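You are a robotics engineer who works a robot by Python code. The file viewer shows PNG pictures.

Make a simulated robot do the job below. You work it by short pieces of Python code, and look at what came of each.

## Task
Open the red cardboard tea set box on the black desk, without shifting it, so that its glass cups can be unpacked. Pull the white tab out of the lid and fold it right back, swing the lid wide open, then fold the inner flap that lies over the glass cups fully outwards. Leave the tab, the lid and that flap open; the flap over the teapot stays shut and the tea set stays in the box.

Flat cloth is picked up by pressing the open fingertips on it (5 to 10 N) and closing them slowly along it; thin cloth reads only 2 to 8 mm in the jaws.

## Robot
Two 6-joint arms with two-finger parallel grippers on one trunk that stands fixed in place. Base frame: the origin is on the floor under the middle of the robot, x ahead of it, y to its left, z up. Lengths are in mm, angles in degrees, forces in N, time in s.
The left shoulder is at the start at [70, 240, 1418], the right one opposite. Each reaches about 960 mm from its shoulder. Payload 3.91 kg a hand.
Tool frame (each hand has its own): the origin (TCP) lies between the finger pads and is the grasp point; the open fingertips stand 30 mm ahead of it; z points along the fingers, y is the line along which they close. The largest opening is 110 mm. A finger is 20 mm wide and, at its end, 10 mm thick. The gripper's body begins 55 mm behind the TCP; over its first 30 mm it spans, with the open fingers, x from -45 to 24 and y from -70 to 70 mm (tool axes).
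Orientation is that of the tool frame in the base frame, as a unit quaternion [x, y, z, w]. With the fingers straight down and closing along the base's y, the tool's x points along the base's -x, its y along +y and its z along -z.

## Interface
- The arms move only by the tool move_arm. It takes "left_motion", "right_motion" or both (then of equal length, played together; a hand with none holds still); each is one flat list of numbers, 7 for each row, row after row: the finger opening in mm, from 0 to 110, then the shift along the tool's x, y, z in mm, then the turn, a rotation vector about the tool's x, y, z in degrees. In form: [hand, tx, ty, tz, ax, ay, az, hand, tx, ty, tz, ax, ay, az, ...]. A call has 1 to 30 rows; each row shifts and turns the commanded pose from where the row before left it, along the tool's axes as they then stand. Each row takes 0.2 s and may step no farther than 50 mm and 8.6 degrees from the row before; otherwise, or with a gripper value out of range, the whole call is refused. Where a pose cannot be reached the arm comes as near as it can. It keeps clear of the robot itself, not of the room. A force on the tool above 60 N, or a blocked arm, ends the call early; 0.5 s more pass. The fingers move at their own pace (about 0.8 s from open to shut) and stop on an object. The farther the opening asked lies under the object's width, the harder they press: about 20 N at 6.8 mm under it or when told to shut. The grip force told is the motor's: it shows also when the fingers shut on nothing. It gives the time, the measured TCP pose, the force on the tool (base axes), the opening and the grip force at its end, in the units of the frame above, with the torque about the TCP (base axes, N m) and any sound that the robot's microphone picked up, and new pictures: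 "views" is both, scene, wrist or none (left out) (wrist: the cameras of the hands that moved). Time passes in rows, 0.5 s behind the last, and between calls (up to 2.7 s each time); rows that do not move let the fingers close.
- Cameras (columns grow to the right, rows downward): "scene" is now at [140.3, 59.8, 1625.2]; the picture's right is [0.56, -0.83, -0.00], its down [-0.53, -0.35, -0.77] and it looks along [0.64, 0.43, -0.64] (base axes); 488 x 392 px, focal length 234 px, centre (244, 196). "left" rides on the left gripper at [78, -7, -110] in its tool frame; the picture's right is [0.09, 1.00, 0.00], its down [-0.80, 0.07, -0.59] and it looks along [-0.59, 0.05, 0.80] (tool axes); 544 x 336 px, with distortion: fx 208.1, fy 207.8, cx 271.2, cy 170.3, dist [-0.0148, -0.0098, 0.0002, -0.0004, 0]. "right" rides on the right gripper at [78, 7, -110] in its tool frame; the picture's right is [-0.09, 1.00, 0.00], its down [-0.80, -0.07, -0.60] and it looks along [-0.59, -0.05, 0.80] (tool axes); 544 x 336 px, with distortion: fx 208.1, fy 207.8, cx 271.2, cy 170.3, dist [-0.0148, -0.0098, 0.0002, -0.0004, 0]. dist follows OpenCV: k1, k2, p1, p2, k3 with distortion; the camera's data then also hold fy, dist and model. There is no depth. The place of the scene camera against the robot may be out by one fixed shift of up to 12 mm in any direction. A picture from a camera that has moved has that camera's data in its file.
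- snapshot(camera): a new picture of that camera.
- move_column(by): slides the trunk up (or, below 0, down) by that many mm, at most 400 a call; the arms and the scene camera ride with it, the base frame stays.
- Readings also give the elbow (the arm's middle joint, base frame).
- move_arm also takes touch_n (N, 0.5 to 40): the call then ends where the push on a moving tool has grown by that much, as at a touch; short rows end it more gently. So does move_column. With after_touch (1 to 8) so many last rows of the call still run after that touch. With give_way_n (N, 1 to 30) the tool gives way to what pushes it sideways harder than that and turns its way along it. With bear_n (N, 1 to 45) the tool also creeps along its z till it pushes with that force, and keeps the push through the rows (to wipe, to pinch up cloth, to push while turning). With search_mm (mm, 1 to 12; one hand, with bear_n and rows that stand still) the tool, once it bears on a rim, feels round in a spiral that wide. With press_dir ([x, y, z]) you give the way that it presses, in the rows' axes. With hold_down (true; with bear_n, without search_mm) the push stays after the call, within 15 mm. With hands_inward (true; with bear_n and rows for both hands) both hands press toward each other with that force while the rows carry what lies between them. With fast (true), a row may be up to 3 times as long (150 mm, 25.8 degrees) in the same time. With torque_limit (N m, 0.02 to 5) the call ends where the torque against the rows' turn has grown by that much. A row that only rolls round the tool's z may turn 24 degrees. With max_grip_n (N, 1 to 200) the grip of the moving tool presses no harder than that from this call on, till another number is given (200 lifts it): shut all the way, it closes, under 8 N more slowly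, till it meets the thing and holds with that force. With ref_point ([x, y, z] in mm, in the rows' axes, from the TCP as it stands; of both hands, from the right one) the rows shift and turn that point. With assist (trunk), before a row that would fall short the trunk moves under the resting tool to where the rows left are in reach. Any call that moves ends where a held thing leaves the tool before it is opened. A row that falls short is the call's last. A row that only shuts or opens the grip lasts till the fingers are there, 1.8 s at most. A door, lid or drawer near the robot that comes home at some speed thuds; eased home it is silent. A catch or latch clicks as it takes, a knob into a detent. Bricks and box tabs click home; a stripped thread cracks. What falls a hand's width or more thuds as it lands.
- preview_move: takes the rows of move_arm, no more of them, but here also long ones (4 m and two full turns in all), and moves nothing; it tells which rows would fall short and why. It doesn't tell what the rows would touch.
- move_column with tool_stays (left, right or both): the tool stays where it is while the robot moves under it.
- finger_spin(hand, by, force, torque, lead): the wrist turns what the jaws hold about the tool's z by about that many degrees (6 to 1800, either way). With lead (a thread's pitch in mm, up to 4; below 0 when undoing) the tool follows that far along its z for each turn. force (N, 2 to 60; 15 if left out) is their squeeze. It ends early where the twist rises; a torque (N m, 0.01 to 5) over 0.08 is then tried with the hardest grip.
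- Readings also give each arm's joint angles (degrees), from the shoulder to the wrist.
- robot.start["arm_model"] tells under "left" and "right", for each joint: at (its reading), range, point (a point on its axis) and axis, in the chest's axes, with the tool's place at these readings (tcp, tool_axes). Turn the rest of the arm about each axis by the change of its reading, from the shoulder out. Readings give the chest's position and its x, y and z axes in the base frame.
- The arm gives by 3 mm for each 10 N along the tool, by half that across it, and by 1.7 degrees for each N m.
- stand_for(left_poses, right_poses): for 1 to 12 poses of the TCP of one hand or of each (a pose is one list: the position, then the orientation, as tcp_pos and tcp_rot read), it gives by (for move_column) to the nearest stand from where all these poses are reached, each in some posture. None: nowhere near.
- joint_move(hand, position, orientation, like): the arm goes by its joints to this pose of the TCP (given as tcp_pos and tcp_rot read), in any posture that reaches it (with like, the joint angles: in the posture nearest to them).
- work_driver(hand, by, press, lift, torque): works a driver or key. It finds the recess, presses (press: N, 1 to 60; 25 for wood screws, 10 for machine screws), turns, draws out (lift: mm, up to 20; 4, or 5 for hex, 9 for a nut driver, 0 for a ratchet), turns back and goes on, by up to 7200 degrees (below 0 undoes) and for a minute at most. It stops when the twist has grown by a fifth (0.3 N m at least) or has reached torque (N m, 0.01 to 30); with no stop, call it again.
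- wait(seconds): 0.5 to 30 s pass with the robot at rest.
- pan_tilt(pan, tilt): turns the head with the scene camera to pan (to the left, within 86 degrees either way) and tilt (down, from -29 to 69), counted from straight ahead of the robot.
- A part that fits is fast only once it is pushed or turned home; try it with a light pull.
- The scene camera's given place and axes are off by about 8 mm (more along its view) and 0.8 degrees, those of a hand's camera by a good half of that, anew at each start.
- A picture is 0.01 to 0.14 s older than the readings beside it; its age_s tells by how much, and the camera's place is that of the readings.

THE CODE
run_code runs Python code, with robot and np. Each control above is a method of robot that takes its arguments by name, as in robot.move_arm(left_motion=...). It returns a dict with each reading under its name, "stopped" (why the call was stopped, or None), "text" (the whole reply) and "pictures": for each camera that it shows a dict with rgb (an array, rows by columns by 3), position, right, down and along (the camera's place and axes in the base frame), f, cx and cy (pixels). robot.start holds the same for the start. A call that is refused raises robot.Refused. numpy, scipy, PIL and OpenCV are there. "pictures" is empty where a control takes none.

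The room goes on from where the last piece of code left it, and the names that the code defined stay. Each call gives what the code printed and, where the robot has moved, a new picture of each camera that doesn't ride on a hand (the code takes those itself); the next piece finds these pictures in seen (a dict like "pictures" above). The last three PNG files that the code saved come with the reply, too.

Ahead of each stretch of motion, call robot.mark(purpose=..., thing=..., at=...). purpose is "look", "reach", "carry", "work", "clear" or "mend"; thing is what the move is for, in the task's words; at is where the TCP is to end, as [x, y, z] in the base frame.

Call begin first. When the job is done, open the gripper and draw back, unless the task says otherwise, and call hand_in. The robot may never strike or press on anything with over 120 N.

Request:
begin()

```text
The code runs in /workdir/runs/start0.
t: 0.0
left_tcp_pos: [446.1, 530.6, 1252.6]
left_tcp_rot: [0.0, 1.0, -0.001, 0.0]
left_wrist_force: [0.6, -0.2, 0.5]
left_wrist_torque: [0.0, -0.02, 0.0]
left_gripper_width: 110.2
left_grasp_force: 0.1
left_joint angles: [-8.9, 106.4, 0.0, 110.7, 102.2, -75.8, 20.5]
left_elbow: [106.9, 633.5, 1530.1]
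right_tcp_pos: [724.0, -238.8, 1103.1]
right_tcp_rot: [0.0, 1.0, -0.001, 0.0]
right_wrist_force: [0.1, 0.2, -0.9]
right_wrist_torque: [0.0, 0.02, 0.0]
right_gripper_width: 110.0
right_grasp_force: 0.0
right_joint angles: [47.8, 0.1, 0.0, 67.8, 0.1, -115.5, -0.1]
right_elbow: [386.3, -245.8, 1156.8]
trunk travel left (down, up): [-913.0, 27.0]
chest position: [2.9, 2.8, 1418.3]
chest axes: [[1.0, 0.0, -0.003], [0.0, 1.0, -0.0015], [0.003, 0.0015, 1.0]]
head pan, tilt: [33.9, 39.3]
at 0 s; pictures: scene
```

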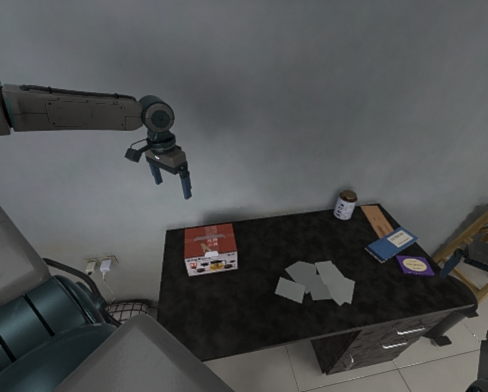

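```python
from PIL import Image
import cv2, json
print(robot.start.keys())
print(robot.start['arm_model'])
def save(p, name, scale=2, crop=None):
    im = Image.fromarray(p['rgb'])
    if crop: im = im.crop(crop)
    im = im.resize((int(im.width*scale), int(im.height*scale)), Image.LANCZOS)
    im.save(name)
S={}
for c in ['scene','left','right']:
    r = robot.snapshot(camera=c)
    p = r['pictures'][c]
    S[c]=p
    print(c, {k:v for k,v in p.items() if k!='rgb'})
save(S['scene'],'scene_zoom.png',8,(160,200,270,300))
save(S['left'],'left.png',2)
save(S['right'],'right.png',2)
```

```text
dict_keys(['stopped', 'text', 't', 'left_tcp_pos', 'left_tcp_rot', 'left_wrist_force', 'left_wrist_torque', 'left_gripper_width', 'left_grasp_force', 'left_joint angles', 'left_elbow', 'right_tcp_pos', 'right_tcp_rot', 'right_wrist_force', 'right_wrist_torque', 'right_gripper_width', 'right_grasp_force', 'right_joint angles', 'right_elbow', 'trunk travel left (down, up)', 'chest position', 'chest axes', 'head pan, tilt', 'pictures', 'arm_model'])
{'left': {'at': [-8.95, 106.41, 0.0, 110.71, 102.24, -75.76, 20.46], 'range': [[-66.0, 170.0], [-23.0, 147.0], [0.0, 0.0], [2.0, 144.0], [-164.0, 164.0], [-115.0, 115.0], [-172.0, 172.0]], 'point': [[65.7, 163.7, 1.1], [65.7, 237.9, 1.2], [71.0, 355.8, 35.8], [103.1, 631.0, 113.2], [215.7, 609.9, 89.5], [438.2, 527.0, 30.3], [438.5, 527.0, -24.7]], 'axis': [[0.0, -1.0, -0.0015], [0.9883, 0.0002, -0.1525], [0.0, 0.0, 0.0], [-0.1463, 0.2839, -0.9476], [-0.9092, 0.3389, 0.2419], [-0.35, -0.9368, -0.0029], [-0.0049, -0.0013, 1.0]], 'slides': [False, False, False, False, False, False, False], 'tcp': [439.2, 527.2, -159.7], 'tool_axes': [[-1.0, 0.0004, -0.0049], [0.0004, 1.0, 0.0013], [0.0049, 0.0013, -1.0]]}, 'right': {'at': [47.81, 0.08, 0.0, 67.76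, 0.07, -115.46, -0.05], 'range': [[-66.0, 170.0], [-23.0, 147.0], [0.0, 0.0], [2.0, 144.0], [-164.0, 164.0], [-115.0, 115.0], [-172.0, 172.0]], 'point': [[65.7, -167.9, 0.6], [65.7, -242.1, 0.5], [157.1, -242.1, -81.8], [383.7, -242.3, -259.0], [496.2, -242.4, -227.0], [716.7, -242.7, -120.6], [716.9, -242.6, -175.6]], 'axis': [[0.0, -1.0, -0.0015], [-0.6693, 0.0011, -0.743], [0.0, 0.0, 0.0], [-0.001, -1.0, -0.0006], [0.9007, -0.0012, 0.4345], [-0.0004, -1.0, -0.0017], [0.0051, 0.0017, -1.0]], 'slides': [False, False, False, False, False, False, False], 'tcp': [717.6, -242.4, -310.6], 'tool_axes': [[-1.0, -0.0004, -0.0051], [-0.0005, 1.0, 0.0017], [0.0051, 0.0017, -1.0]]}}
scene {'position': array([ 140.3,   59.8, 1625.2]), 'right': array([ 5.583e-01, -8.296e-01, -5.000e-04]), 'down': array([-0.5274, -0.3545, -0.7722]), 'along': array([ 0.6405,  0.4313, -0.6354]), 'f': 234.0, 'cx': 244.0, 'cy': 196.0, 'age_s': 0.037}
left {'position': array([ 369.6,  525.3, 1364.8]), 'right': array([-0.0875,  0.9962, -0.0019]), 'down': array([0.8019, 0.0716, 0.5931]), 'along': array([ 0.591 ,  0.0504, -0.8051]), 'f': 208.1, 'cx': 271.2, 'cy': 170.3, 'fy': 207.8, 'dist': array([-0.0148, -0.0098,  0.0002, -0.0004,  0.    ]), 'model': 'radial', 'age_s': 0.046}
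right {'position': array([ 647.5, -232.2, 1212.5]), 'right': array([ 8.770e-02,  9.962e-01, -9.000e-04]), 'down': array([ 0.8025, -0.0702,  0.5925]), 'along': array([ 0.5902, -0.0528, -0.8055]), 'f': 208.1, 'cx': 271.2, 'cy': 170.3, 'fy': 207.8, 'dist': array([-0.0148, -0.0098,  0.0002, -0.0004,  0.    ]), 'model': 'radial', 'age_s': 0.036}
at 0 s; pictures: scene_zoom.png, left.png, right.png
```

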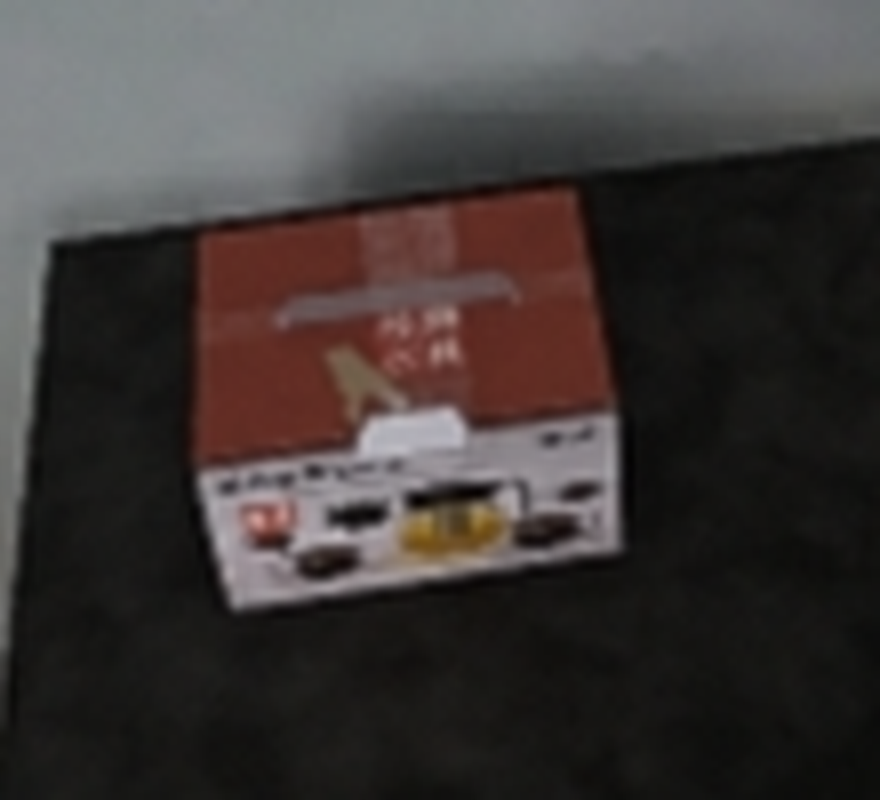

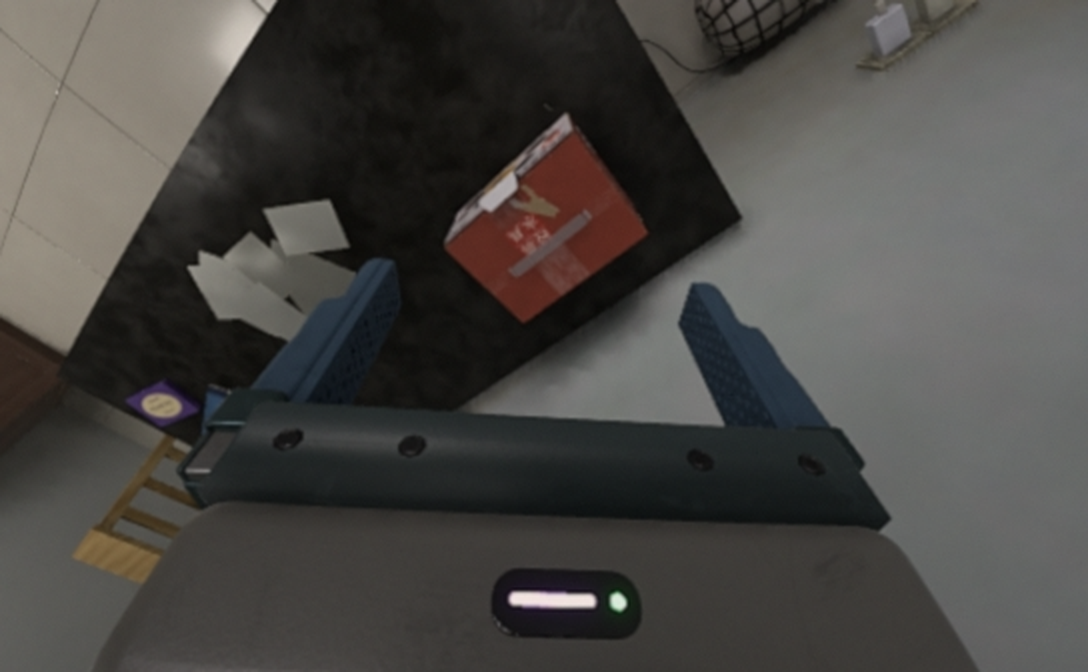

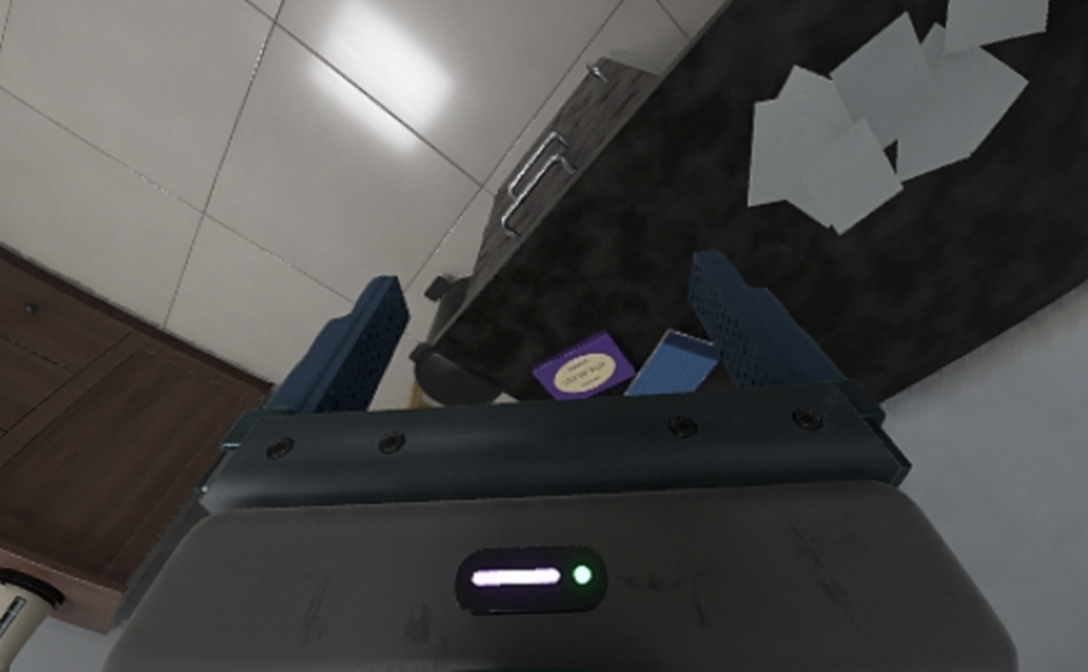

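```python
save(S['left'],'left_zoom.png',8,(210,45,340,175))
save(S['scene'],'scene.png',3)
```

```text
at 0 s; pictures: left_zoom.png, scene.png
```

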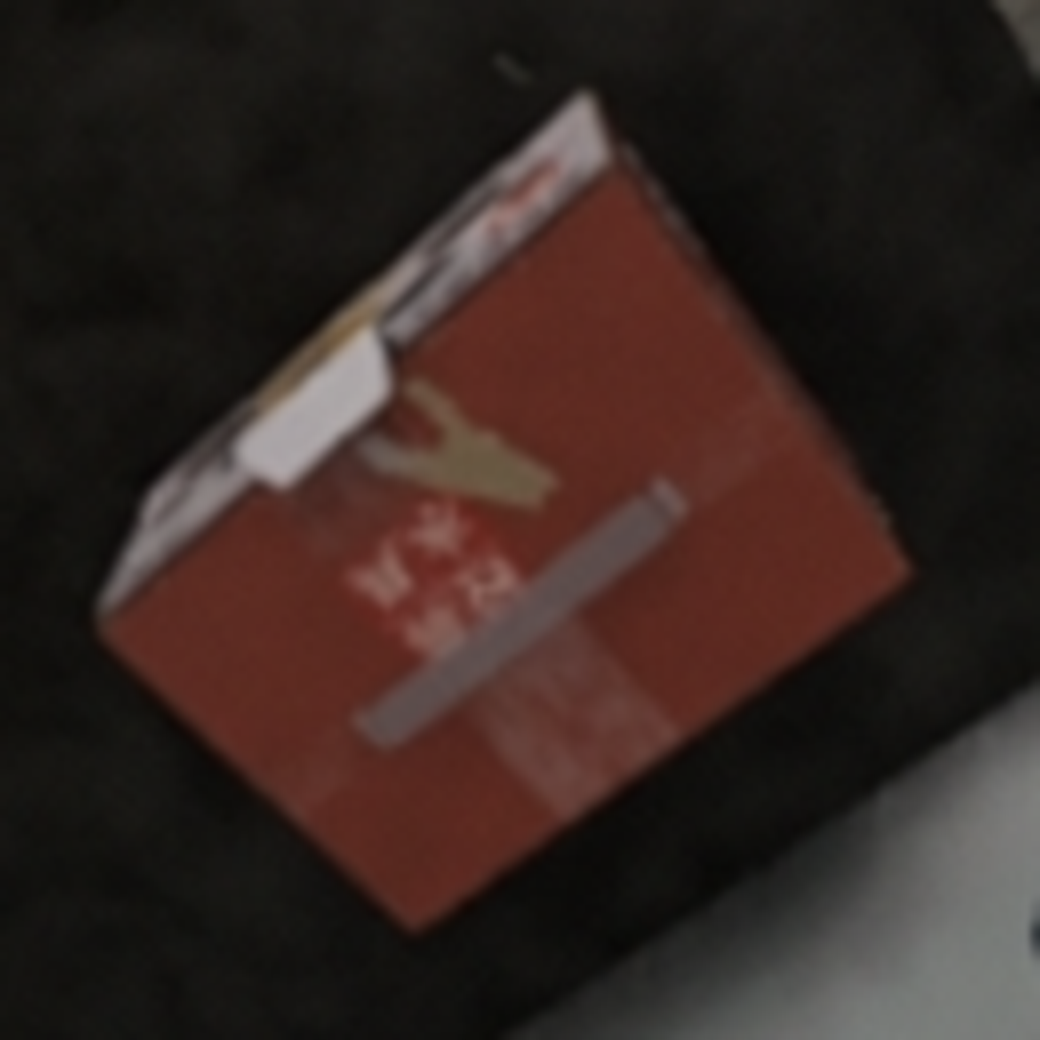

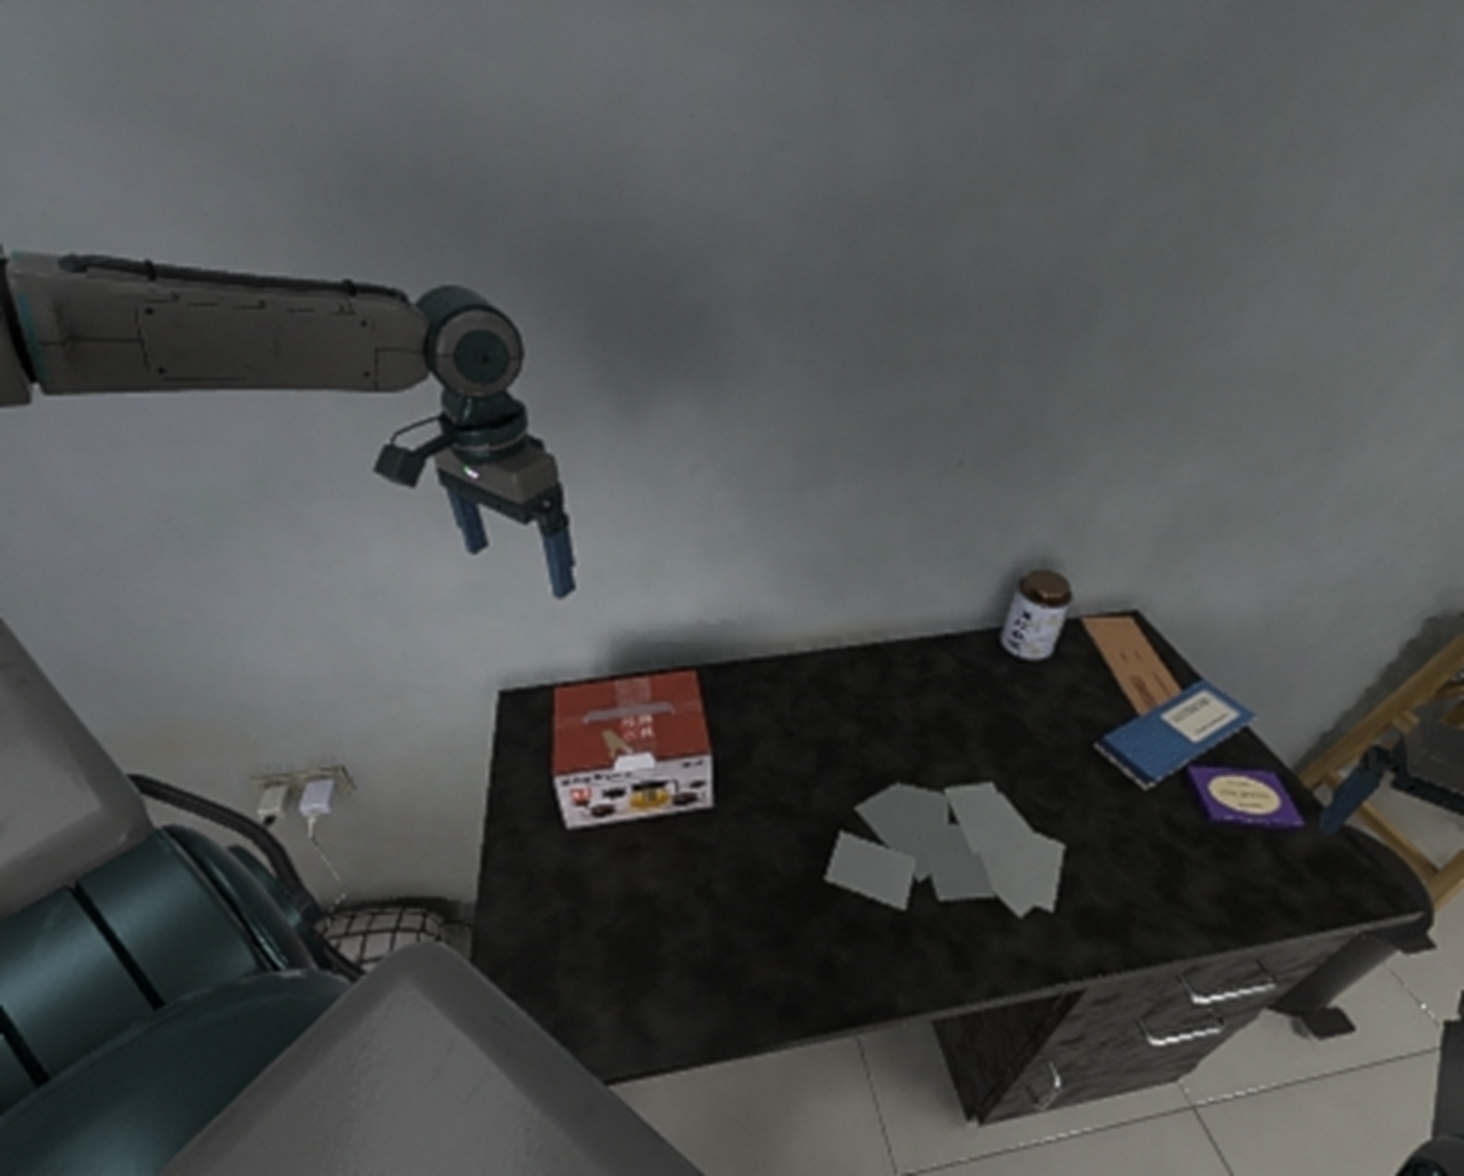

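```python
from scipy.spatial.transform import Rotation as Rot
np.set_printoptions(precision=1, suppress=True)
def ray(p,u,v):
    fy = p.get('fy',p['f'])
    if 'dist' in p:
        K=np.array([[p['f'],0,p['cx']],[0,fy,p['cy']],[0,0,1]])
        x,y = cv2.undistortPoints(np.array([[[u,v]]],float),K,np.array(p['dist'],float))[0,0]
    else:
        x=(u-p['cx'])/p['f']; y=(v-p['cy'])/fy
    d = x*np.array(p['right'])+y*np.array(p['down'])+np.array(p['along'])
    return np.array(p['position'],float), d/np.linalg.norm(d)
def proj(p,P):
    P=np.atleast_2d(np.array(P,float))-p['position']
    X=np.stack([P@p['right'],P@p['down'],P@p['along']],1)
    K=np.array([[p['f'],0,p['cx']],[0,p.get('fy',p['f']),p['cy']],[0,0,1]])
    return cv2.projectPoints(X,np.zeros(3),np.zeros(3),K,np.array(p.get('dist',np.zeros(5)),float))[0][:,0]
def tri(*rays):
    A=np.zeros((3,3));b=np.zeros(3)
    for o,d in rays:
        M=np.eye(3)-np.outer(d,d);A+=M;b+=M@o
    P=np.linalg.solve(A,b)
    return P,[round(float(np.linalg.norm(np.cross(P-o,d))),1) for o,d in rays]
def onz(p,u,v,z):
    o,d=ray(p,u,v); return o+d*(z-o[2])/d[2]
sc=lambda x,y:(160+x/8-0.5,200+y/8-0.5)
lf=lambda x,y:(210+x/8-0.5,45+y/8-0.5)
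pts={'FL':((194,468),(620,162)),'FR':((615,404),(97,626)),'BR':((577,184),(415,937)),'BL':((197,232),(914,572)),
'FLb':((233,610),(588,88)),'FRb':((622,548),(145,500)),'tabL':((357,455),(372,325)),'tabR':((468,442),(235,440)),'tabL2':((370,418),(392,392)),'tabR2':((455,407),(280,490)),
'hL':((280,322),(675,495)),'hR':((517,298),(372,735))}
for k,(a,b) in pts.items():
    print(k,*tri(ray(S['scene'],*sc(*a)),ray(S['left'],*lf(*b))))
print('desk corner',*tri(ray(S['scene'],*sc(50,243)),ray(S['left'],742/2-.5,218/2-.5)))
```

```text
FL [456.4 562.6 863.1] [8.3, 8.3]
FR [605.4 414.2 859.4] [5.4, 5.4]
BR [724.3 524.9 850.4] [5.5, 5.5]
BL [565.7 670.6 864.1] [9.2, 9.2]
FLb [453.7 558.5 746.9] [8.5, 8.5]
FRb [603.6 410.2 742.4] [3.7, 3.7]
tabL [503.9 498.  867.9] [7.6, 7.6]
tabR [541.1 458.8 865.3] [7.4, 7.4]
tabL2 [521.5 504.8 871.7] [8.0, 8.0]
tabR2 [551.7 473.6 871.6] [6.2, 6.2]
hL [549.2 593.3 857.4] [8.0, 8.0]
hR [642.6 504.8 846.1] [4.3, 4.3]
desk corner [575.1 840.5 743.7] [11.7, 11.7]
at 0 s; pictures: none, as the robot has not moved
```

```python
from scipy.optimize import least_squares
AM=robot.start['arm_model']
st=dict(robot.start)
def fk(hand,q,full=False,chest=None):
    m=AM[hand]; R=np.eye(3); t=np.zeros(3); pts=[]
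    for i in range(7):
        a=np.array(m['axis'][i]); p=np.array(m['point'][i])
        pts.append(R@p+t)
        if np.linalg.norm(a)<.5: continue
        Ri=Rot.from_rotvec(a/np.linalg.norm(a)*np.radians(q[i]-m['at'][i])).as_matrix()
        t=R@(p-Ri@p)+t; R=R@Ri
    P=R@np.array(m['tcp'])+t; Rt=R@np.array(m['tool_axes']).T
    C=np.array(st['chest axes']).T; c=np.array(st['chest position']) if chest is None else np.array(chest)
    if full: return C@P+c, C@Rt, [C@p+c for p in pts]
    return C@P+c, C@Rt
print(fk('left',st['left_joint angles'],True))
idx=[0,1,3,4,5,6]
def ik(hand,P,R,q0,chest=None):
    rg=np.array(AM[hand]['range'])[idx]
    def f(x):
        q=np.zeros(7);q[idx]=x
        p,r=fk(hand,q,chest=chest)
        return np.r_[p-P,np.degrees(Rot.from_matrix(r@R.T).as_rotvec())*3]
    x0=np.clip(np.array(q0,float)[idx],rg[:,0]+.1,rg[:,1]-.1)
    s=least_squares(f,x0,bounds=(rg[:,0],rg[:,1]))
    q=np.zeros(7);q[idx]=s.x
    return q,np.linalg.norm(s.fun)
yaw=np.radians(45.0)
O=np.array([531,488,861.])
U=np.array([np.sin(yaw),-np.cos(yaw),0]);N=np.array([np.cos(yaw),np.sin(yaw),0]);Z=np.array([0,0,1.])
def B(u,n,z): return O+u*U+n*N+z*Z
def toB(P): d=np.array(P)-O; return np.array([d@U,d@N,d@Z])
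def vB(v): v=np.array(v); return np.array([v@U,v@N,v@Z])
def ori(zb,xb):
    z=zb[0]*U+zb[1]*N+zb[2]*Z; z/=np.linalg.norm(z)
    x=xb[0]*U+xb[1]*N+xb[2]*Z; x=x-(x@z)*z; x/=np.linalg.norm(x)
    return np.stack([x,np.cross(z,x),z],1)
tests={'down tab':(B(0,-10,30),ori((0,0,-1),(0,-1,0))),
'tilt30 tab':(B(0,-20,20),ori((0,.5,-.87),(0,-1,0))),
'tilt60 tab':(B(0,-20,20),ori((0,.87,-.5),(0,-1,0))),
'horiz camup':(B(0,-20,0),ori((0,1,0),(0,0,1))),
'horiz camR':(B(0,-20,0),ori((0,1,0),(1,0,0))),
'horiz camL':(B(0,-20,0),ori((0,1,0),(-1,0,0))),
'down camL':(B(0,80,30),ori((0,0,-1),(-1,0,0))),
'down camR':(B(0,80,30),ori((0,0,-1),(1,0,0))),
'down far':(B(0,250,150),ori((0,0,-1),(0,-1,0))),
'tilt far':(B(0,250,130),ori((0,.7,-.7),(0,-1,0))),
'down R':(B(190,80,0),ori((0,0,-1),(0,-1,0))),
'down L':(B(-190,80,0),ori((0,0,-1),(0,-1,0)))}
for dz in [0,-150,-300]:
    print(dz)
    for k,(P,R) in tests.items():
        ch=np.array(st['chest position'])+[0,0,dz]
        q,e=ik('left',P,R,st['left_joint angles'],ch)
        print('  ',k,q,round(e,1),fk('left',q,True,ch)[2][3])
```

```text
(array([ 441.7,  530. , 1256.8]), array([[-1., -0.,  0.],
       [-0.,  1.,  0.],
       [-0.,  0., -1.]]), [array([  68.6,  166.5, 1419. ]), array([  68.6,  240.7, 1418.9]), array([  74. ,  358.7, 1453.3]), array([ 106.2,  634. , 1530.2]), array([ 218.8,  612.9, 1506.3]), array([ 441.2,  529.9, 1446.8]), array([ 441.3,  529.9, 1391.8])])
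0
   down tab [ 12.5  29.3   0.   80.1  28.6 -93.9  40.2] 0.0 [ 165.6  441.2 1074.1]
   tilt30 tab [  0.1  24.    0.   93.3   1.8 -72.8  49.1] 0.0 [  89.3  407.2 1044.3]
   tilt60 tab [ -6.6  16.2   0.   91.8 -38.2 -49.6  68.9] 0.0 [  43.3  354.9 1025.5]
   horiz camup [  -4.4   10.5    0.    71.8 -101.8  -46.1  -58.3] 0.0 [  57.6  315.6 1015.5]
   horiz camR [-4.4 10.5  0.  71.8 78.1 46.1 31.7] 0.0 [  57.7  315.5 1015.5]
   horiz camL [  -4.4   10.5    0.    71.8 -101.8  -46.1   31.7] 0.0 [  57.6  315.6 1015.5]
   down camL [ 25.9  29.8   0.   59.2  26.6 -88.6 -59.8] 0.0 [ 242.2  444.4 1107.7]
   down camR [ 25.9  29.8   0.   59.1  26.5 -88.6 120.2] 0.0 [ 242.3  444.3 1107.7]
   down far [ 67.5  32.1   0.    6.   12.  -72.6  12.1] 18.2 [ 397.1  458.6 1304.5]
   tilt far [ 32.1  31.5   0.   55.5   1.8 -52.7  35.9] 0.0 [ 271.1  454.7 1133.2]
   down R [ 53.5  12.8   0.   14.9   8.1 -69.2  31.7] 0.0 [ 401.7  331.8 1197.1]
   down L [  9.4  45.8   0.   59.3  46.4 -77.8  23. ] 0.0 [ 135.   534.7 1140.3]
-150
   down tab [  17.    37.5    0.    95.6   38.7 -111.5   48.7] 0.0 [183.  490.2 963.8]
   tilt30 tab [  4.3  33.5   0.  110.8  11.5 -93.7  51.6] 0.0 [113.9 467.1 929.6]
   tilt60 tab [ -5.5  24.1   0.  113.4 -23.9 -69.8  56.8] 0.0 [ 52.7 408.4 894.7]
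   horiz camup [-66.  140.3   0.  120.2   7.5 -73.5 -13.4] 123.6 [ 364.9  502.5 1379.1]
   horiz camR [ -9.6  15.8   0.  100.6 106.1  47.9  -0.8] 0.0 [ 22.6 352.  876.6]
   horiz camL [ -9.6  15.8   0.  100.6 -73.9 -47.9  -0.8] 0.0 [ 22.5 352.2 876.6]
   down camL [  28.6   36.3    0.    76.5   33.  -107.5  -53.3] 0.0 [244.4 483.5 988.5]
   down camR [-66.  142.3   0.   79.9 152.3 -30.6 123.7] 11.4 [ 373.2  491.1 1382.8]
   down far [-66.  142.3   0.   51.6 162.9 -49.7  18.8] 42.2 [ 373.   491.4 1382.7]
   tilt far [ 36.4  36.9   0.   70.7   7.3 -71.8  32.3] 0.0 [ 279.1  486.9 1016.8]
   down R [-66.  147.    0.   83.1  25.   18.8 170.1] 124.6 [ 390.8  464.  1390.6]
   down L [  3.9  60.9   0.   78.5  60.7 -88.3  35. ] 0.0 [ 102.2  599.  1071.5]
-300
   down tab [-39.4 137.2   0.  102.2 128.7 -42.3  57.3] 0.0 [ 274.8  519.3 1338.8]
   tilt30 tab [-39.1 137.9   0.  119.9  60.1 -40.5 122.7] 0.0 [ 276.   515.7 1342.2]
   tilt60 tab [  4.9  34.3   0.  127.4 -11.4 -91.9  50.5] 0.0 [117.7 471.4 783.1]
   horiz camup [ -66.   147.     0.   124.7   11.6 -100.6   -9.6] 28.6 [ 390.8  464.  1240.6]
   horiz camR [ -6.2  23.9   0.  120.7 -51.1 -60.4 154.7] 0.0 [ 48.1 407.  744.3]
   horiz camL [ -66.   147.     0.   124.7   11.6 -100.6   80.4] 28.6 [ 390.8  464.  1240.6]
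   down camL [-48.  139.9   0.   83.4 144.  -47.2 -50.8] 0.0 [ 315.   505.  1313.7]
   down camR [-48.  139.9   0.   83.4 144.  -47.2 129.2] 0.0 [ 315.   504.9 1313.7]
   down far [-66.  146.1   0.   29.7 164.  -78.1  16.1] 13.6 [ 387.5  469.5 1239.1]
   tilt far [-47.6 141.    0.   75.   89.9 -27.2  80.7] 0.0 [ 317.1  498.9 1319.1]
   down R [-51.5 147.    0.   88.2 164.  -22.4  29.8] 104.1 [ 350.1  464.  1317.3]
   down L [-24.3 102.4   0.   87.  103.7 -66.4  41.8] 0.0 [ 123.1  641.1 1191. ]
at 0 s; pictures: none, as the robot has not moved
```

```python
from scipy.spatial.transform import Slerp
def pose(r,hand='left'): return np.array(r[hand+'_tcp_pos'],float), Rot.from_quat(r[hand+'_tcp_rot']).as_matrix()
cmd={'left':pose(st,'left'),'right':pose(st,'right')}
def line(A,Bp,n,ease=True):
    s=np.arange(1,n+1)/n
    if ease: s=0.5*s+0.5*(3*s**2-2*s**3)
    sl=Slerp([0,1],Rot.from_matrix([A[1],Bp[1]]))
    return [(A[0]+(Bp[0]-A[0])*k, sl(k).as_matrix()) for k in np.clip(s,0,1)]
def rows(start,poses,g):
    P,R=start; out=[]
    gs=np.broadcast_to(g,(len(poses),))
    for (P2,R2),gi in zip(poses,gs):
        out+= [float(gi),*map(float,R.T@(P2-P)),*map(float,np.degrees(Rot.from_matrix(R.T@R2).as_rotvec()))]
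        P,R=P2,R2
    return out
def show(r,hand='left'):
    P,R=pose(r,hand)
    print('t',r['t'],'stopped',r['stopped'])
    print(' tcpB',toB(P),'z',np.round(vB(R[:,2]),3).tolist(),'x',np.round(vB(R[:,0]),3).tolist())
    print(' F(B)',vB(r[hand+'_wrist_force']),'T',np.round(vB(r[hand+'_wrist_torque']),2).tolist(),'w',r[hand+'_gripper_width'],'grip',r[hand+'_grasp_force'],'q',r[hand+'_joint angles'],'chest',r['chest position'])
    ex={k:v for k,v in r.items() if k not in robot.start}
    if ex: print(' extra',ex)
def go(poses,g,hand='left',**kw):
    global st
    kw.setdefault('views','both')
    r=robot.move_arm(**{hand+'_motion':rows(cmd[hand],poses,g)},**kw)
    st=r
    cmd[hand]=pose(r,hand) if r['stopped'] or 'give_way_n' in kw or 'bear_n' in kw else poses[-1]
    show(r,hand); print(' err',vB(pose(r,hand)[0]-poses[-1][0]))
    return r
def ikpath(poses,hand='left',q=None,step=1):
    q=st[hand+'_joint angles'] if q is None else q
    for i,(P,R) in enumerate(poses):
        q,e=ik(hand,P,R,q)
        if i%step==0 or i==len(poses)-1: print(i,toB(P),q,round(e,1),'elbow',fk(hand,q,True)[2][3])
    return q
T1=(B(0,-45,85),ori((0,0.09,-1),(0,-1,0)))
ps=line(cmd['left'],T1,12)
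ikpath(ps)
print(robot.preview_move(left_motion=rows(cmd['left'],ps,85))['text'])
```

```text
0 [-85.5 -30.7 375.8] [-14.8 110.1   0.  110.2 103.7 -69.   22.6] 0.0 elbow [ 123.8  625.8 1549.8]
1 [-79.3 -31.7 354.7] [-19.6 112.3   0.  110.4 103.7 -63.5  26.6] 0.0 elbow [ 139.6  619.9 1559.2]
2 [-71.8 -33.  329.3] [-25.5 115.5   0.  110.4 103.9 -56.7  31.6] 0.0 elbow [ 162.5  610.7 1569.8]
3 [-63.4 -34.4 300.8] [-32.1 119.4   0.  110.1 104.2 -49.   37.3] 0.0 elbow [ 192.6  597.8 1578.8]
4 [-54.4 -35.9 270.1] [-39.2 123.8   0.  109.4 104.5 -41.1  43.9] 0.0 elbow [ 228.2  581.4 1583.1]
5 [-45.1 -37.5 238.3] [-46.2 128.4   0.  108.2 104.6 -33.6  51.1] 0.0 elbow [ 266.3  562.  1580.7]
6 [-35.7 -39.  206.5] [-52.9 133.    0.  106.6 104.5 -26.8  58.9] 0.0 elbow [ 303.6  540.7 1571.4]
7 [-26.7 -40.5 175.8] [-59.1 137.2   0.  104.6 103.9 -21.   67. ] 0.0 elbow [ 337.   519.1 1556.5]
8 [-18.3 -41.9 147.3] [-64.5 141.    0.  102.3 102.8 -16.4  75.2] 0.0 elbow [ 364.8  498.6 1538.2]
9 [-10.9 -43.2 121.9] [-66.  141.5   0.  102.5  96.2 -13.8  85.9] 16.9 elbow [ 369.9  495.8 1531.3]
10 [ -4.6 -44.2 100.8] [-66.  140.9   0.  103.3  89.7 -12.5  94.9] 38.0 elbow [ 367.4  499.2 1530.2]
11 [ -0. -45.  85.] [-66.  140.5   0.  103.8  85.5 -11.8 101.1] 53.8 elbow [ 365.8  501.3 1529.5]
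left hand would fall short: row 10, 11, 12 (row 10: joint 1 at its end (1 is at the shoulder); short by 12.0 mm and 2.0 degrees; another posture of the arm reaches the last pose; with assist the robot looks for a place from which the rows are in reach)
at 0 s; pictures: scene
```

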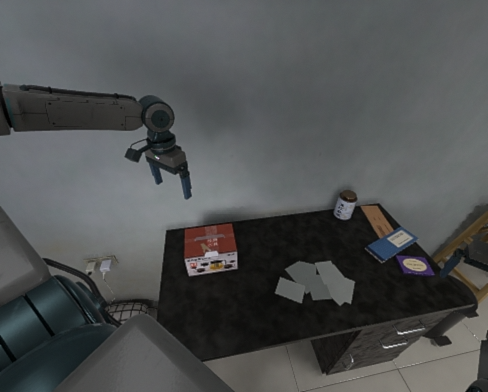

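```python
q1,e=ik('left',*T1,[12,30,0,80,28,-94,40]);print(q1,e)
q0=np.array(st['left_joint angles'])
for s in np.linspace(0,1,11):
    P,R,pp=fk('left',q0+(q1-q0)*s,True)
    print(round(s,1),P,toB(P),np.round(vB(R[:,2]),2).tolist(),'elbow',pp[3],toB(pp[3]))
```

```text
[  7.1  31.4   0.   96.3  28.1 -99.   47.6] 4.726701679778212e-13
0.0 [ 441.7  530.  1256.8] [-92.8 -33.5 395.8] [0.0, 0.0, -1.0] elbow [ 106.2  634.  1530.2] [-403.6 -197.1  669.2]
0.1 [ 446.   548.6 1230.2] [-102.9  -17.3  369.2] [0.02, 0.03, -1.0] elbow [  96.5  645.7 1479.3] [-418.8 -195.7  618.3]
0.2 [ 450.4  562.6 1200.7] [-109.8   -4.2  339.7] [0.04, 0.06, -1.0] elbow [  89.5  650.5 1426.9] [-427.1 -197.3  565.9]
0.3 [ 455.   571.5 1168.7] [-112.7    5.3  307.7] [0.05, 0.09, -0.99] elbow [  85.4  648.3 1374. ] [-428.4 -201.7  513. ]
0.4 [ 460.1  574.6 1135.1] [-111.4   11.1  274.1] [0.06, 0.11, -0.99] elbow [  84.4  639.2 1321.7] [-422.7 -208.9  460.7]
0.5 [ 465.5  571.6 1100.5] [-105.4   12.8  239.5] [0.06, 0.12, -0.99] elbow [  86.3  623.2 1271. ] [-410.  -218.9  410. ]
0.6 [ 471.4  562.  1065.8] [-94.4  10.2 204.8] [0.05, 0.13, -0.99] elbow [  91.1  600.6 1222.9] [-390.7 -231.5  361.9]
0.7 [ 477.8  545.6 1032. ] [-78.3   3.1 171. ] [0.04, 0.13, -0.99] elbow [  98.4  571.9 1178.3] [-365.2 -246.6  317.3]
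0.8 [ 484.7  522.4 1000. ] [-57.1  -8.5 139. ] [0.03, 0.12, -0.99] elbow [ 107.9  537.5 1138.2] [-334.2 -264.2  277.2]
0.9 [491.8 492.5 971. ] [-30.8 -24.5 110. ] [0.02, 0.11, -0.99] elbow [ 119.3  498.1 1103.2] [-298.3 -284.   242.2]
1.0 [499.2 456.2 946. ] [  0. -45.  85.] [-0.0, 0.09, -1.0] elbow [ 131.9  454.2 1074.1] [-258.3 -306.1  213.1]
at 0 s; pictures: none, as the robot has not moved
```

```python
robot.mark(purpose='reach',thing='white tab',at=T1[0].tolist())
r=robot.joint_move(hand='left',position=T1[0].tolist(),orientation=Rot.from_matrix(T1[1]).as_quat().tolist(),like=q1.tolist())
st=r; cmd['left']=T1; show(r)
def snap(c): return robot.snapshot(camera=c)['pictures'][c]
L1=snap('left'); S1=snap('scene')
save(L1,'left.png',2)
c=proj(L1,B(0,0,0))[0];print(c)
save(L1,'left_zoom.png',8,(int(c[0])-65,int(c[1])-45,int(c[0])+65,int(c[1])+45))
```

```text
t 4.3 stopped None
 tcpB [  1.5 -45.2  85.6] z [0.001, 0.086, -0.996] x [-0.002, -0.996, -0.086]
 F(B) [ 0.8 -0.8 -0.7] T [0.04, 0.01, 0.01] w 110.2 grip 0.0 q [6.5, 32.0, 0.0, 97.4, 28.9, -99.1, 48.2] chest [3.9, 1.8, 1418.2]
[268.7 147.4]
at 4 s; pictures: scene, left.png, left_zoom.png
```

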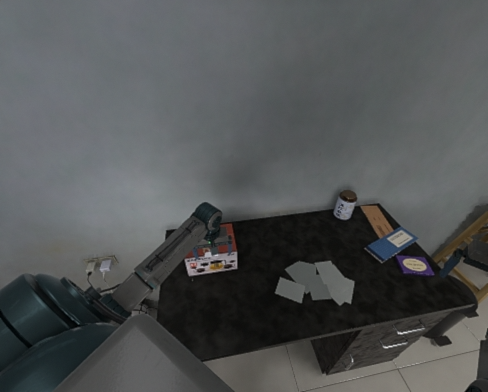

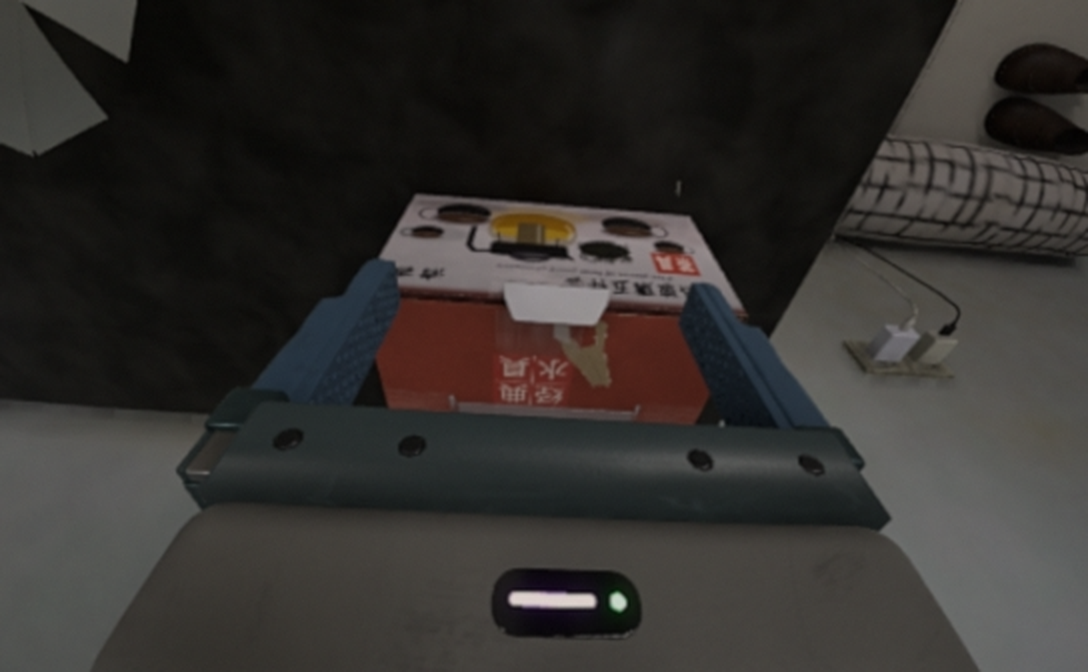

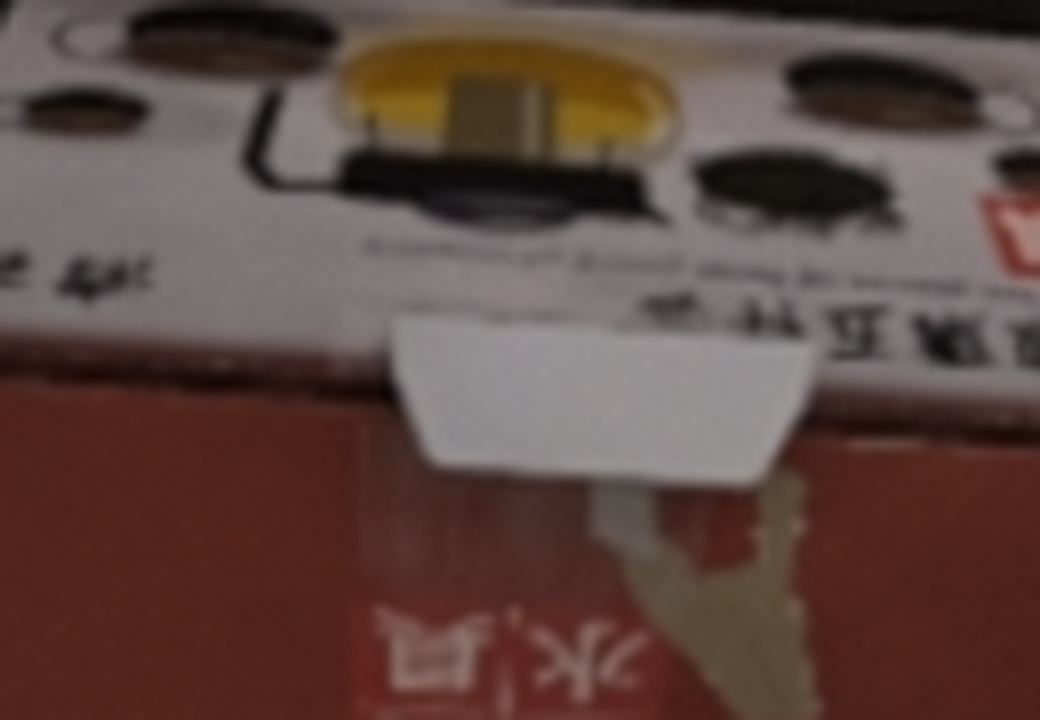

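```python
def snapavg(c,n=6):
    ps=[snap(c) for _ in range(n)]
    p=dict(ps[-1]); p['rgb']=np.clip(np.mean([x['rgb'].astype(float) for x in ps],0)+.5,0,255).astype(np.uint8); return p
def zoom(p,name,crop,s=8,gam=0.7):
    im=Image.fromarray(p['rgb']).crop(crop); im=im.resize((im.width*s,im.height*s),Image.BICUBIC)
    a=(np.array(im)/255.)**gam*255
    Image.fromarray(a.astype(np.uint8)).save(name)
L0=S['left'];S0=S['scene']
L1=snapavg('left')
zoom(L1,'a.png',(180,85,390,215),6)
zoom(L1,'b.png',(240,130,320,175),14)
zoom(L0,'c.png',(228,75,273,115),22)
l1=lambda x,y:(203+x/8-.5,102+y/8-.5)
for k,a,b in [('tabL',(372,325),(818,345)),('tabR',(235,440),(390,320)),('tabL2',(392,392),(762,487)),('tabR2',(280,490),(432,466))]:
    P,e=tri(ray(L0,*lf(*a)),ray(L1,*l1(*b)));print(k,toB(P),e)
print(robot.snapshot(camera='left').get('t'))
```

```text
tabL [-35.1 -16.7  14.4] [0.1, 0.1]
tabR [ 17.3 -18.5  17.8] [1.0, 1.0]
tabL2 [-29.6  -1.3  24.6] [0.4, 0.4]
tabR2 [12.8 -2.1 26.7] [1.1, 1.1]
None
at 4 s; pictures: a.png, b.png, c.png
```

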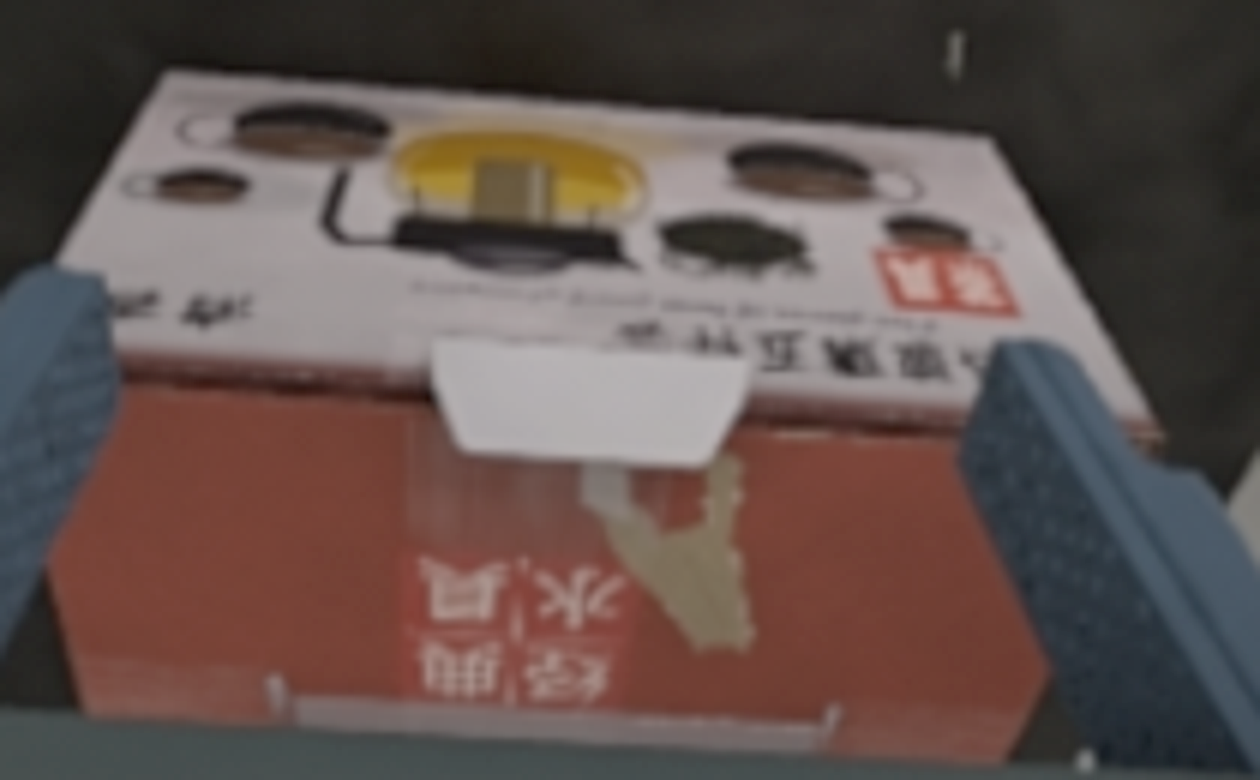

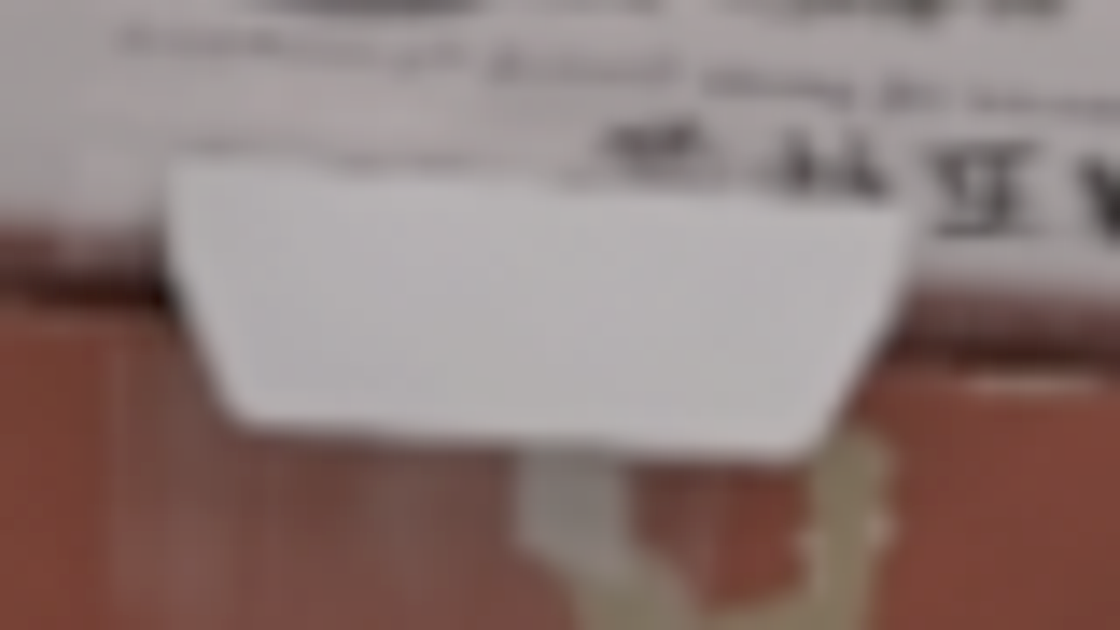

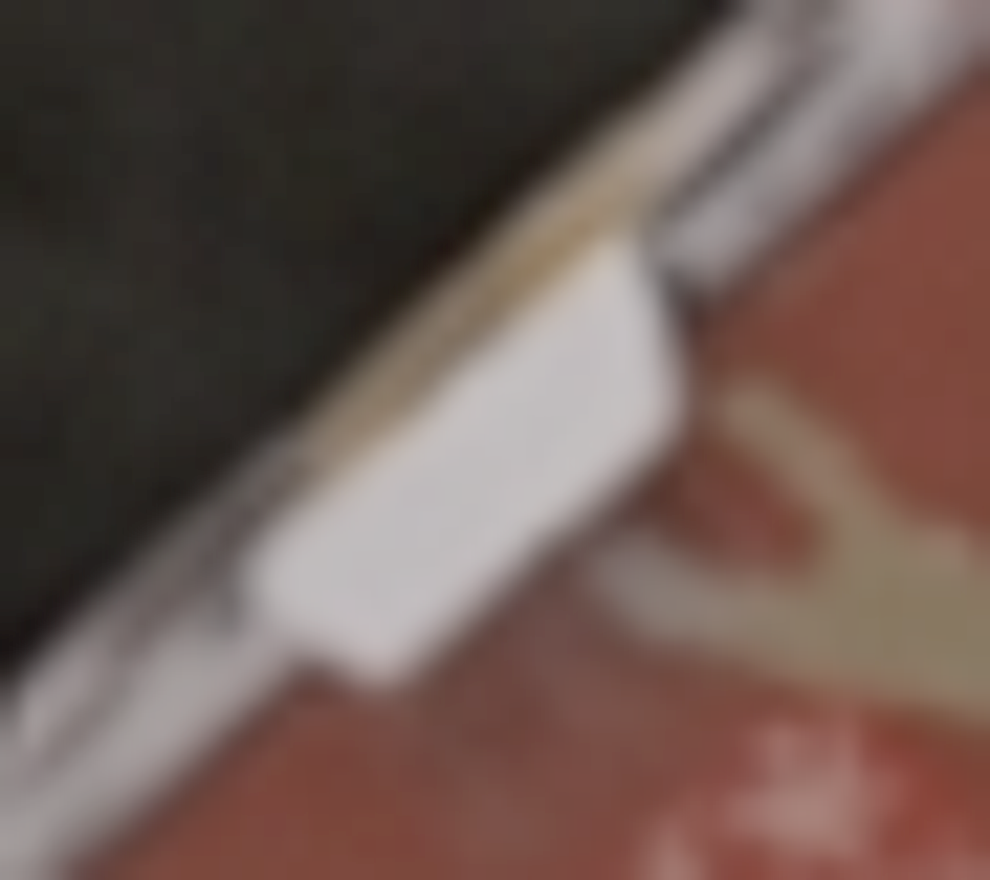

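```python
a1=lambda x,y:(180+x/6-.5,85+y/6-.5)
b1=lambda x,y:(240+x/14-.5,130+y/14-.5)
c0=lambda x,y:(228+x/22-.5,75+y/22-.5)
cams={'S0':(S0,'s'),'L0':(L0,'l'),'L1':(L1,'l')}
obs={ 'FL':{'S0':sc(194,466),'L0':lf(622,165),'L1':a1(1166,442)},
'FR':{'S0':sc(615,402),'L0':lf(97,626)},
'BR':{'S0':sc(577,184),'L0':lf(415,937)},
'BL':{'S0':sc(197,232),'L0':lf(914,572)},
'FLb':{'S0':sc(233,610),'L0':lf(588,88),'L1':a1(992,137)},
'FRb':{'S0':sc(622,548),'L0':lf(145,500),'L1':a1(166,70)},
'tabL':{'S0':sc(357,455),'L0':c0(625,228),'L1':b1(912,212)},
'tabR':{'S0':sc(468,442),'L0':c0(238,562),'L1':b1(168,158)},
'tabL2':{'S0':sc(370,418),'L0':c0(690,415),'L1':b1(808,462)},
'tabR2':{'S0':sc(455,407),'L0':c0(382,698),'L1':b1(238,420)},
'torn1':{'L0':lf(558,483),'L1':a1(750,645),'S0':sc(327,350)},
'torn2':{'L0':lf(535,508),'L1':a1(694,645),'S0':sc(350,345)},
'hL':{'L0':lf(660,483),'L1':a1(835,708),'S0':sc(280,325)},
'hR':{'L0':lf(357,718),'L1':a1(272,678),'S0':sc(517,302)},
'desk':{'S0':sc(50,243),'L0':(742/2-.5,218/2-.5)},
'scr':{'L0':lf(512,70),'L1':a1(955,55)},
'pap1':{'L0':(331/2-.5,199/2-.5),'L1':(128/2-.5,63/2-.5),'S0':(842/3-.5,831/3-.5)},
'pap2':{'L0':(350/2-.5,247/2-.5)},
}
for k,o in obs.items():
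    if 'L0' in o and 'L1' in o:
        P,e=tri(ray(L0,*o['L0']),ray(L1,*o['L1']));print(k,toB(P),e)
P,e=tri(ray(L0,*obs['pap2']['L0']),ray(L1,*obs['pap1']['L1']));print(toB(P),e)
```

```text
FL [-113.8   -3.6   10.5] [0.2, 0.2]
FLb [-112.4   -7.9 -108.4] [0.7, 0.7]
FRb [ 91.8  -9.3 -97.6] [2.8, 2.8]
tabL [-35.2 -17.   14.6] [0.2, 0.2]
tabR [ 18.  -19.   18.4] [0.1, 0.1]
tabL2 [-29.7  -0.4  23.3] [0.1, 0.1]
tabR2 [13.2 -0.5 24.8] [1.5, 1.5]
torn1 [-47.6  51.5  15.5] [0.5, 0.5]
torn2 [-37.   53.7  14.1] [0.1, 0.1]
hL [-70.4  71.6  13.5] [0.4, 0.4]
hR [49.8 69.7 16.6] [0.5, 0.5]
scr [ -96.7  -27.8 -107.4] [0.8, 0.8]
pap1 [  94.8 -119.2   95.3] [7.4, 7.4]
[ 260.6  -78.9 -103.9] [1.1, 1.1]
at 4 s; pictures: none, as the robot has not moved
```

```python
RL=ori((0,0,-1),(-1,0,0))
T2=(B(-8,16,76),RL)
ps=line(cmd['left'],T2,14)
ikpath(ps,step=4)
robot.mark(purpose='reach',thing='white tab',at=T2[0].tolist())
r=go(ps,np.clip(np.linspace(100,-20,14),0,110))
L2=snapavg('left')
save(L2,'left.png',2)
c=proj(L2,B(-8,-5,15))[0];print(c)
zoom(L2,'a.png',(int(c[0])-50,int(c[1])-50,int(c[0])+50,int(c[1])+50),10)
```

```text
0 [ -0.3 -42.4  84.6] [  7.2  31.8   0.   95.8  28.7 -98.7  43.6] 0.0 elbow [ 133.2  455.7 1075.8]
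4 [ -2.6 -25.2  82.1] [  9.1  32.8   0.   92.   31.1 -97.6  16.6] 0.0 elbow [ 143.8  461.8 1081.9]
8 [-5.4 -3.8 78.9] [ 12.1  33.3   0.   86.6  32.6 -97.5 -17.8] 0.0 elbow [ 161.1  465.  1088.3]
12 [-7.7 13.4 76.4] [ 14.9  33.2   0.   82.   32.4 -97.9 -45.6] 0.0 elbow [ 177.3  464.5 1092.9]
13 [-8. 16. 76.] [ 15.4  33.2   0.   81.2  32.2 -98.  -49.8] 0.0 elbow [ 179.9  464.2 1093.6]
t 7.6 stopped None
 tcpB [-8.4 17.  76.3] z [0.008, -0.003, -1.0] x [-1.0, -0.003, -0.008]
 F(B) [ 0.6 -0.1  0. ] T [0.0, 0.0, 0.02] w 0.0 grip 15.5 q [14.6, 33.8, 0.0, 82.6, 33.2, -98.1, -49.0] chest [4.2, 2.2, 1418.2]
 extra {"left joints allow a turn about the tool's z of": [120.0, -220.0]}
 err [-0.4  1.   0.3]
[246.6 126.4]
at 8 s; pictures: scene, left.png, a.png
```

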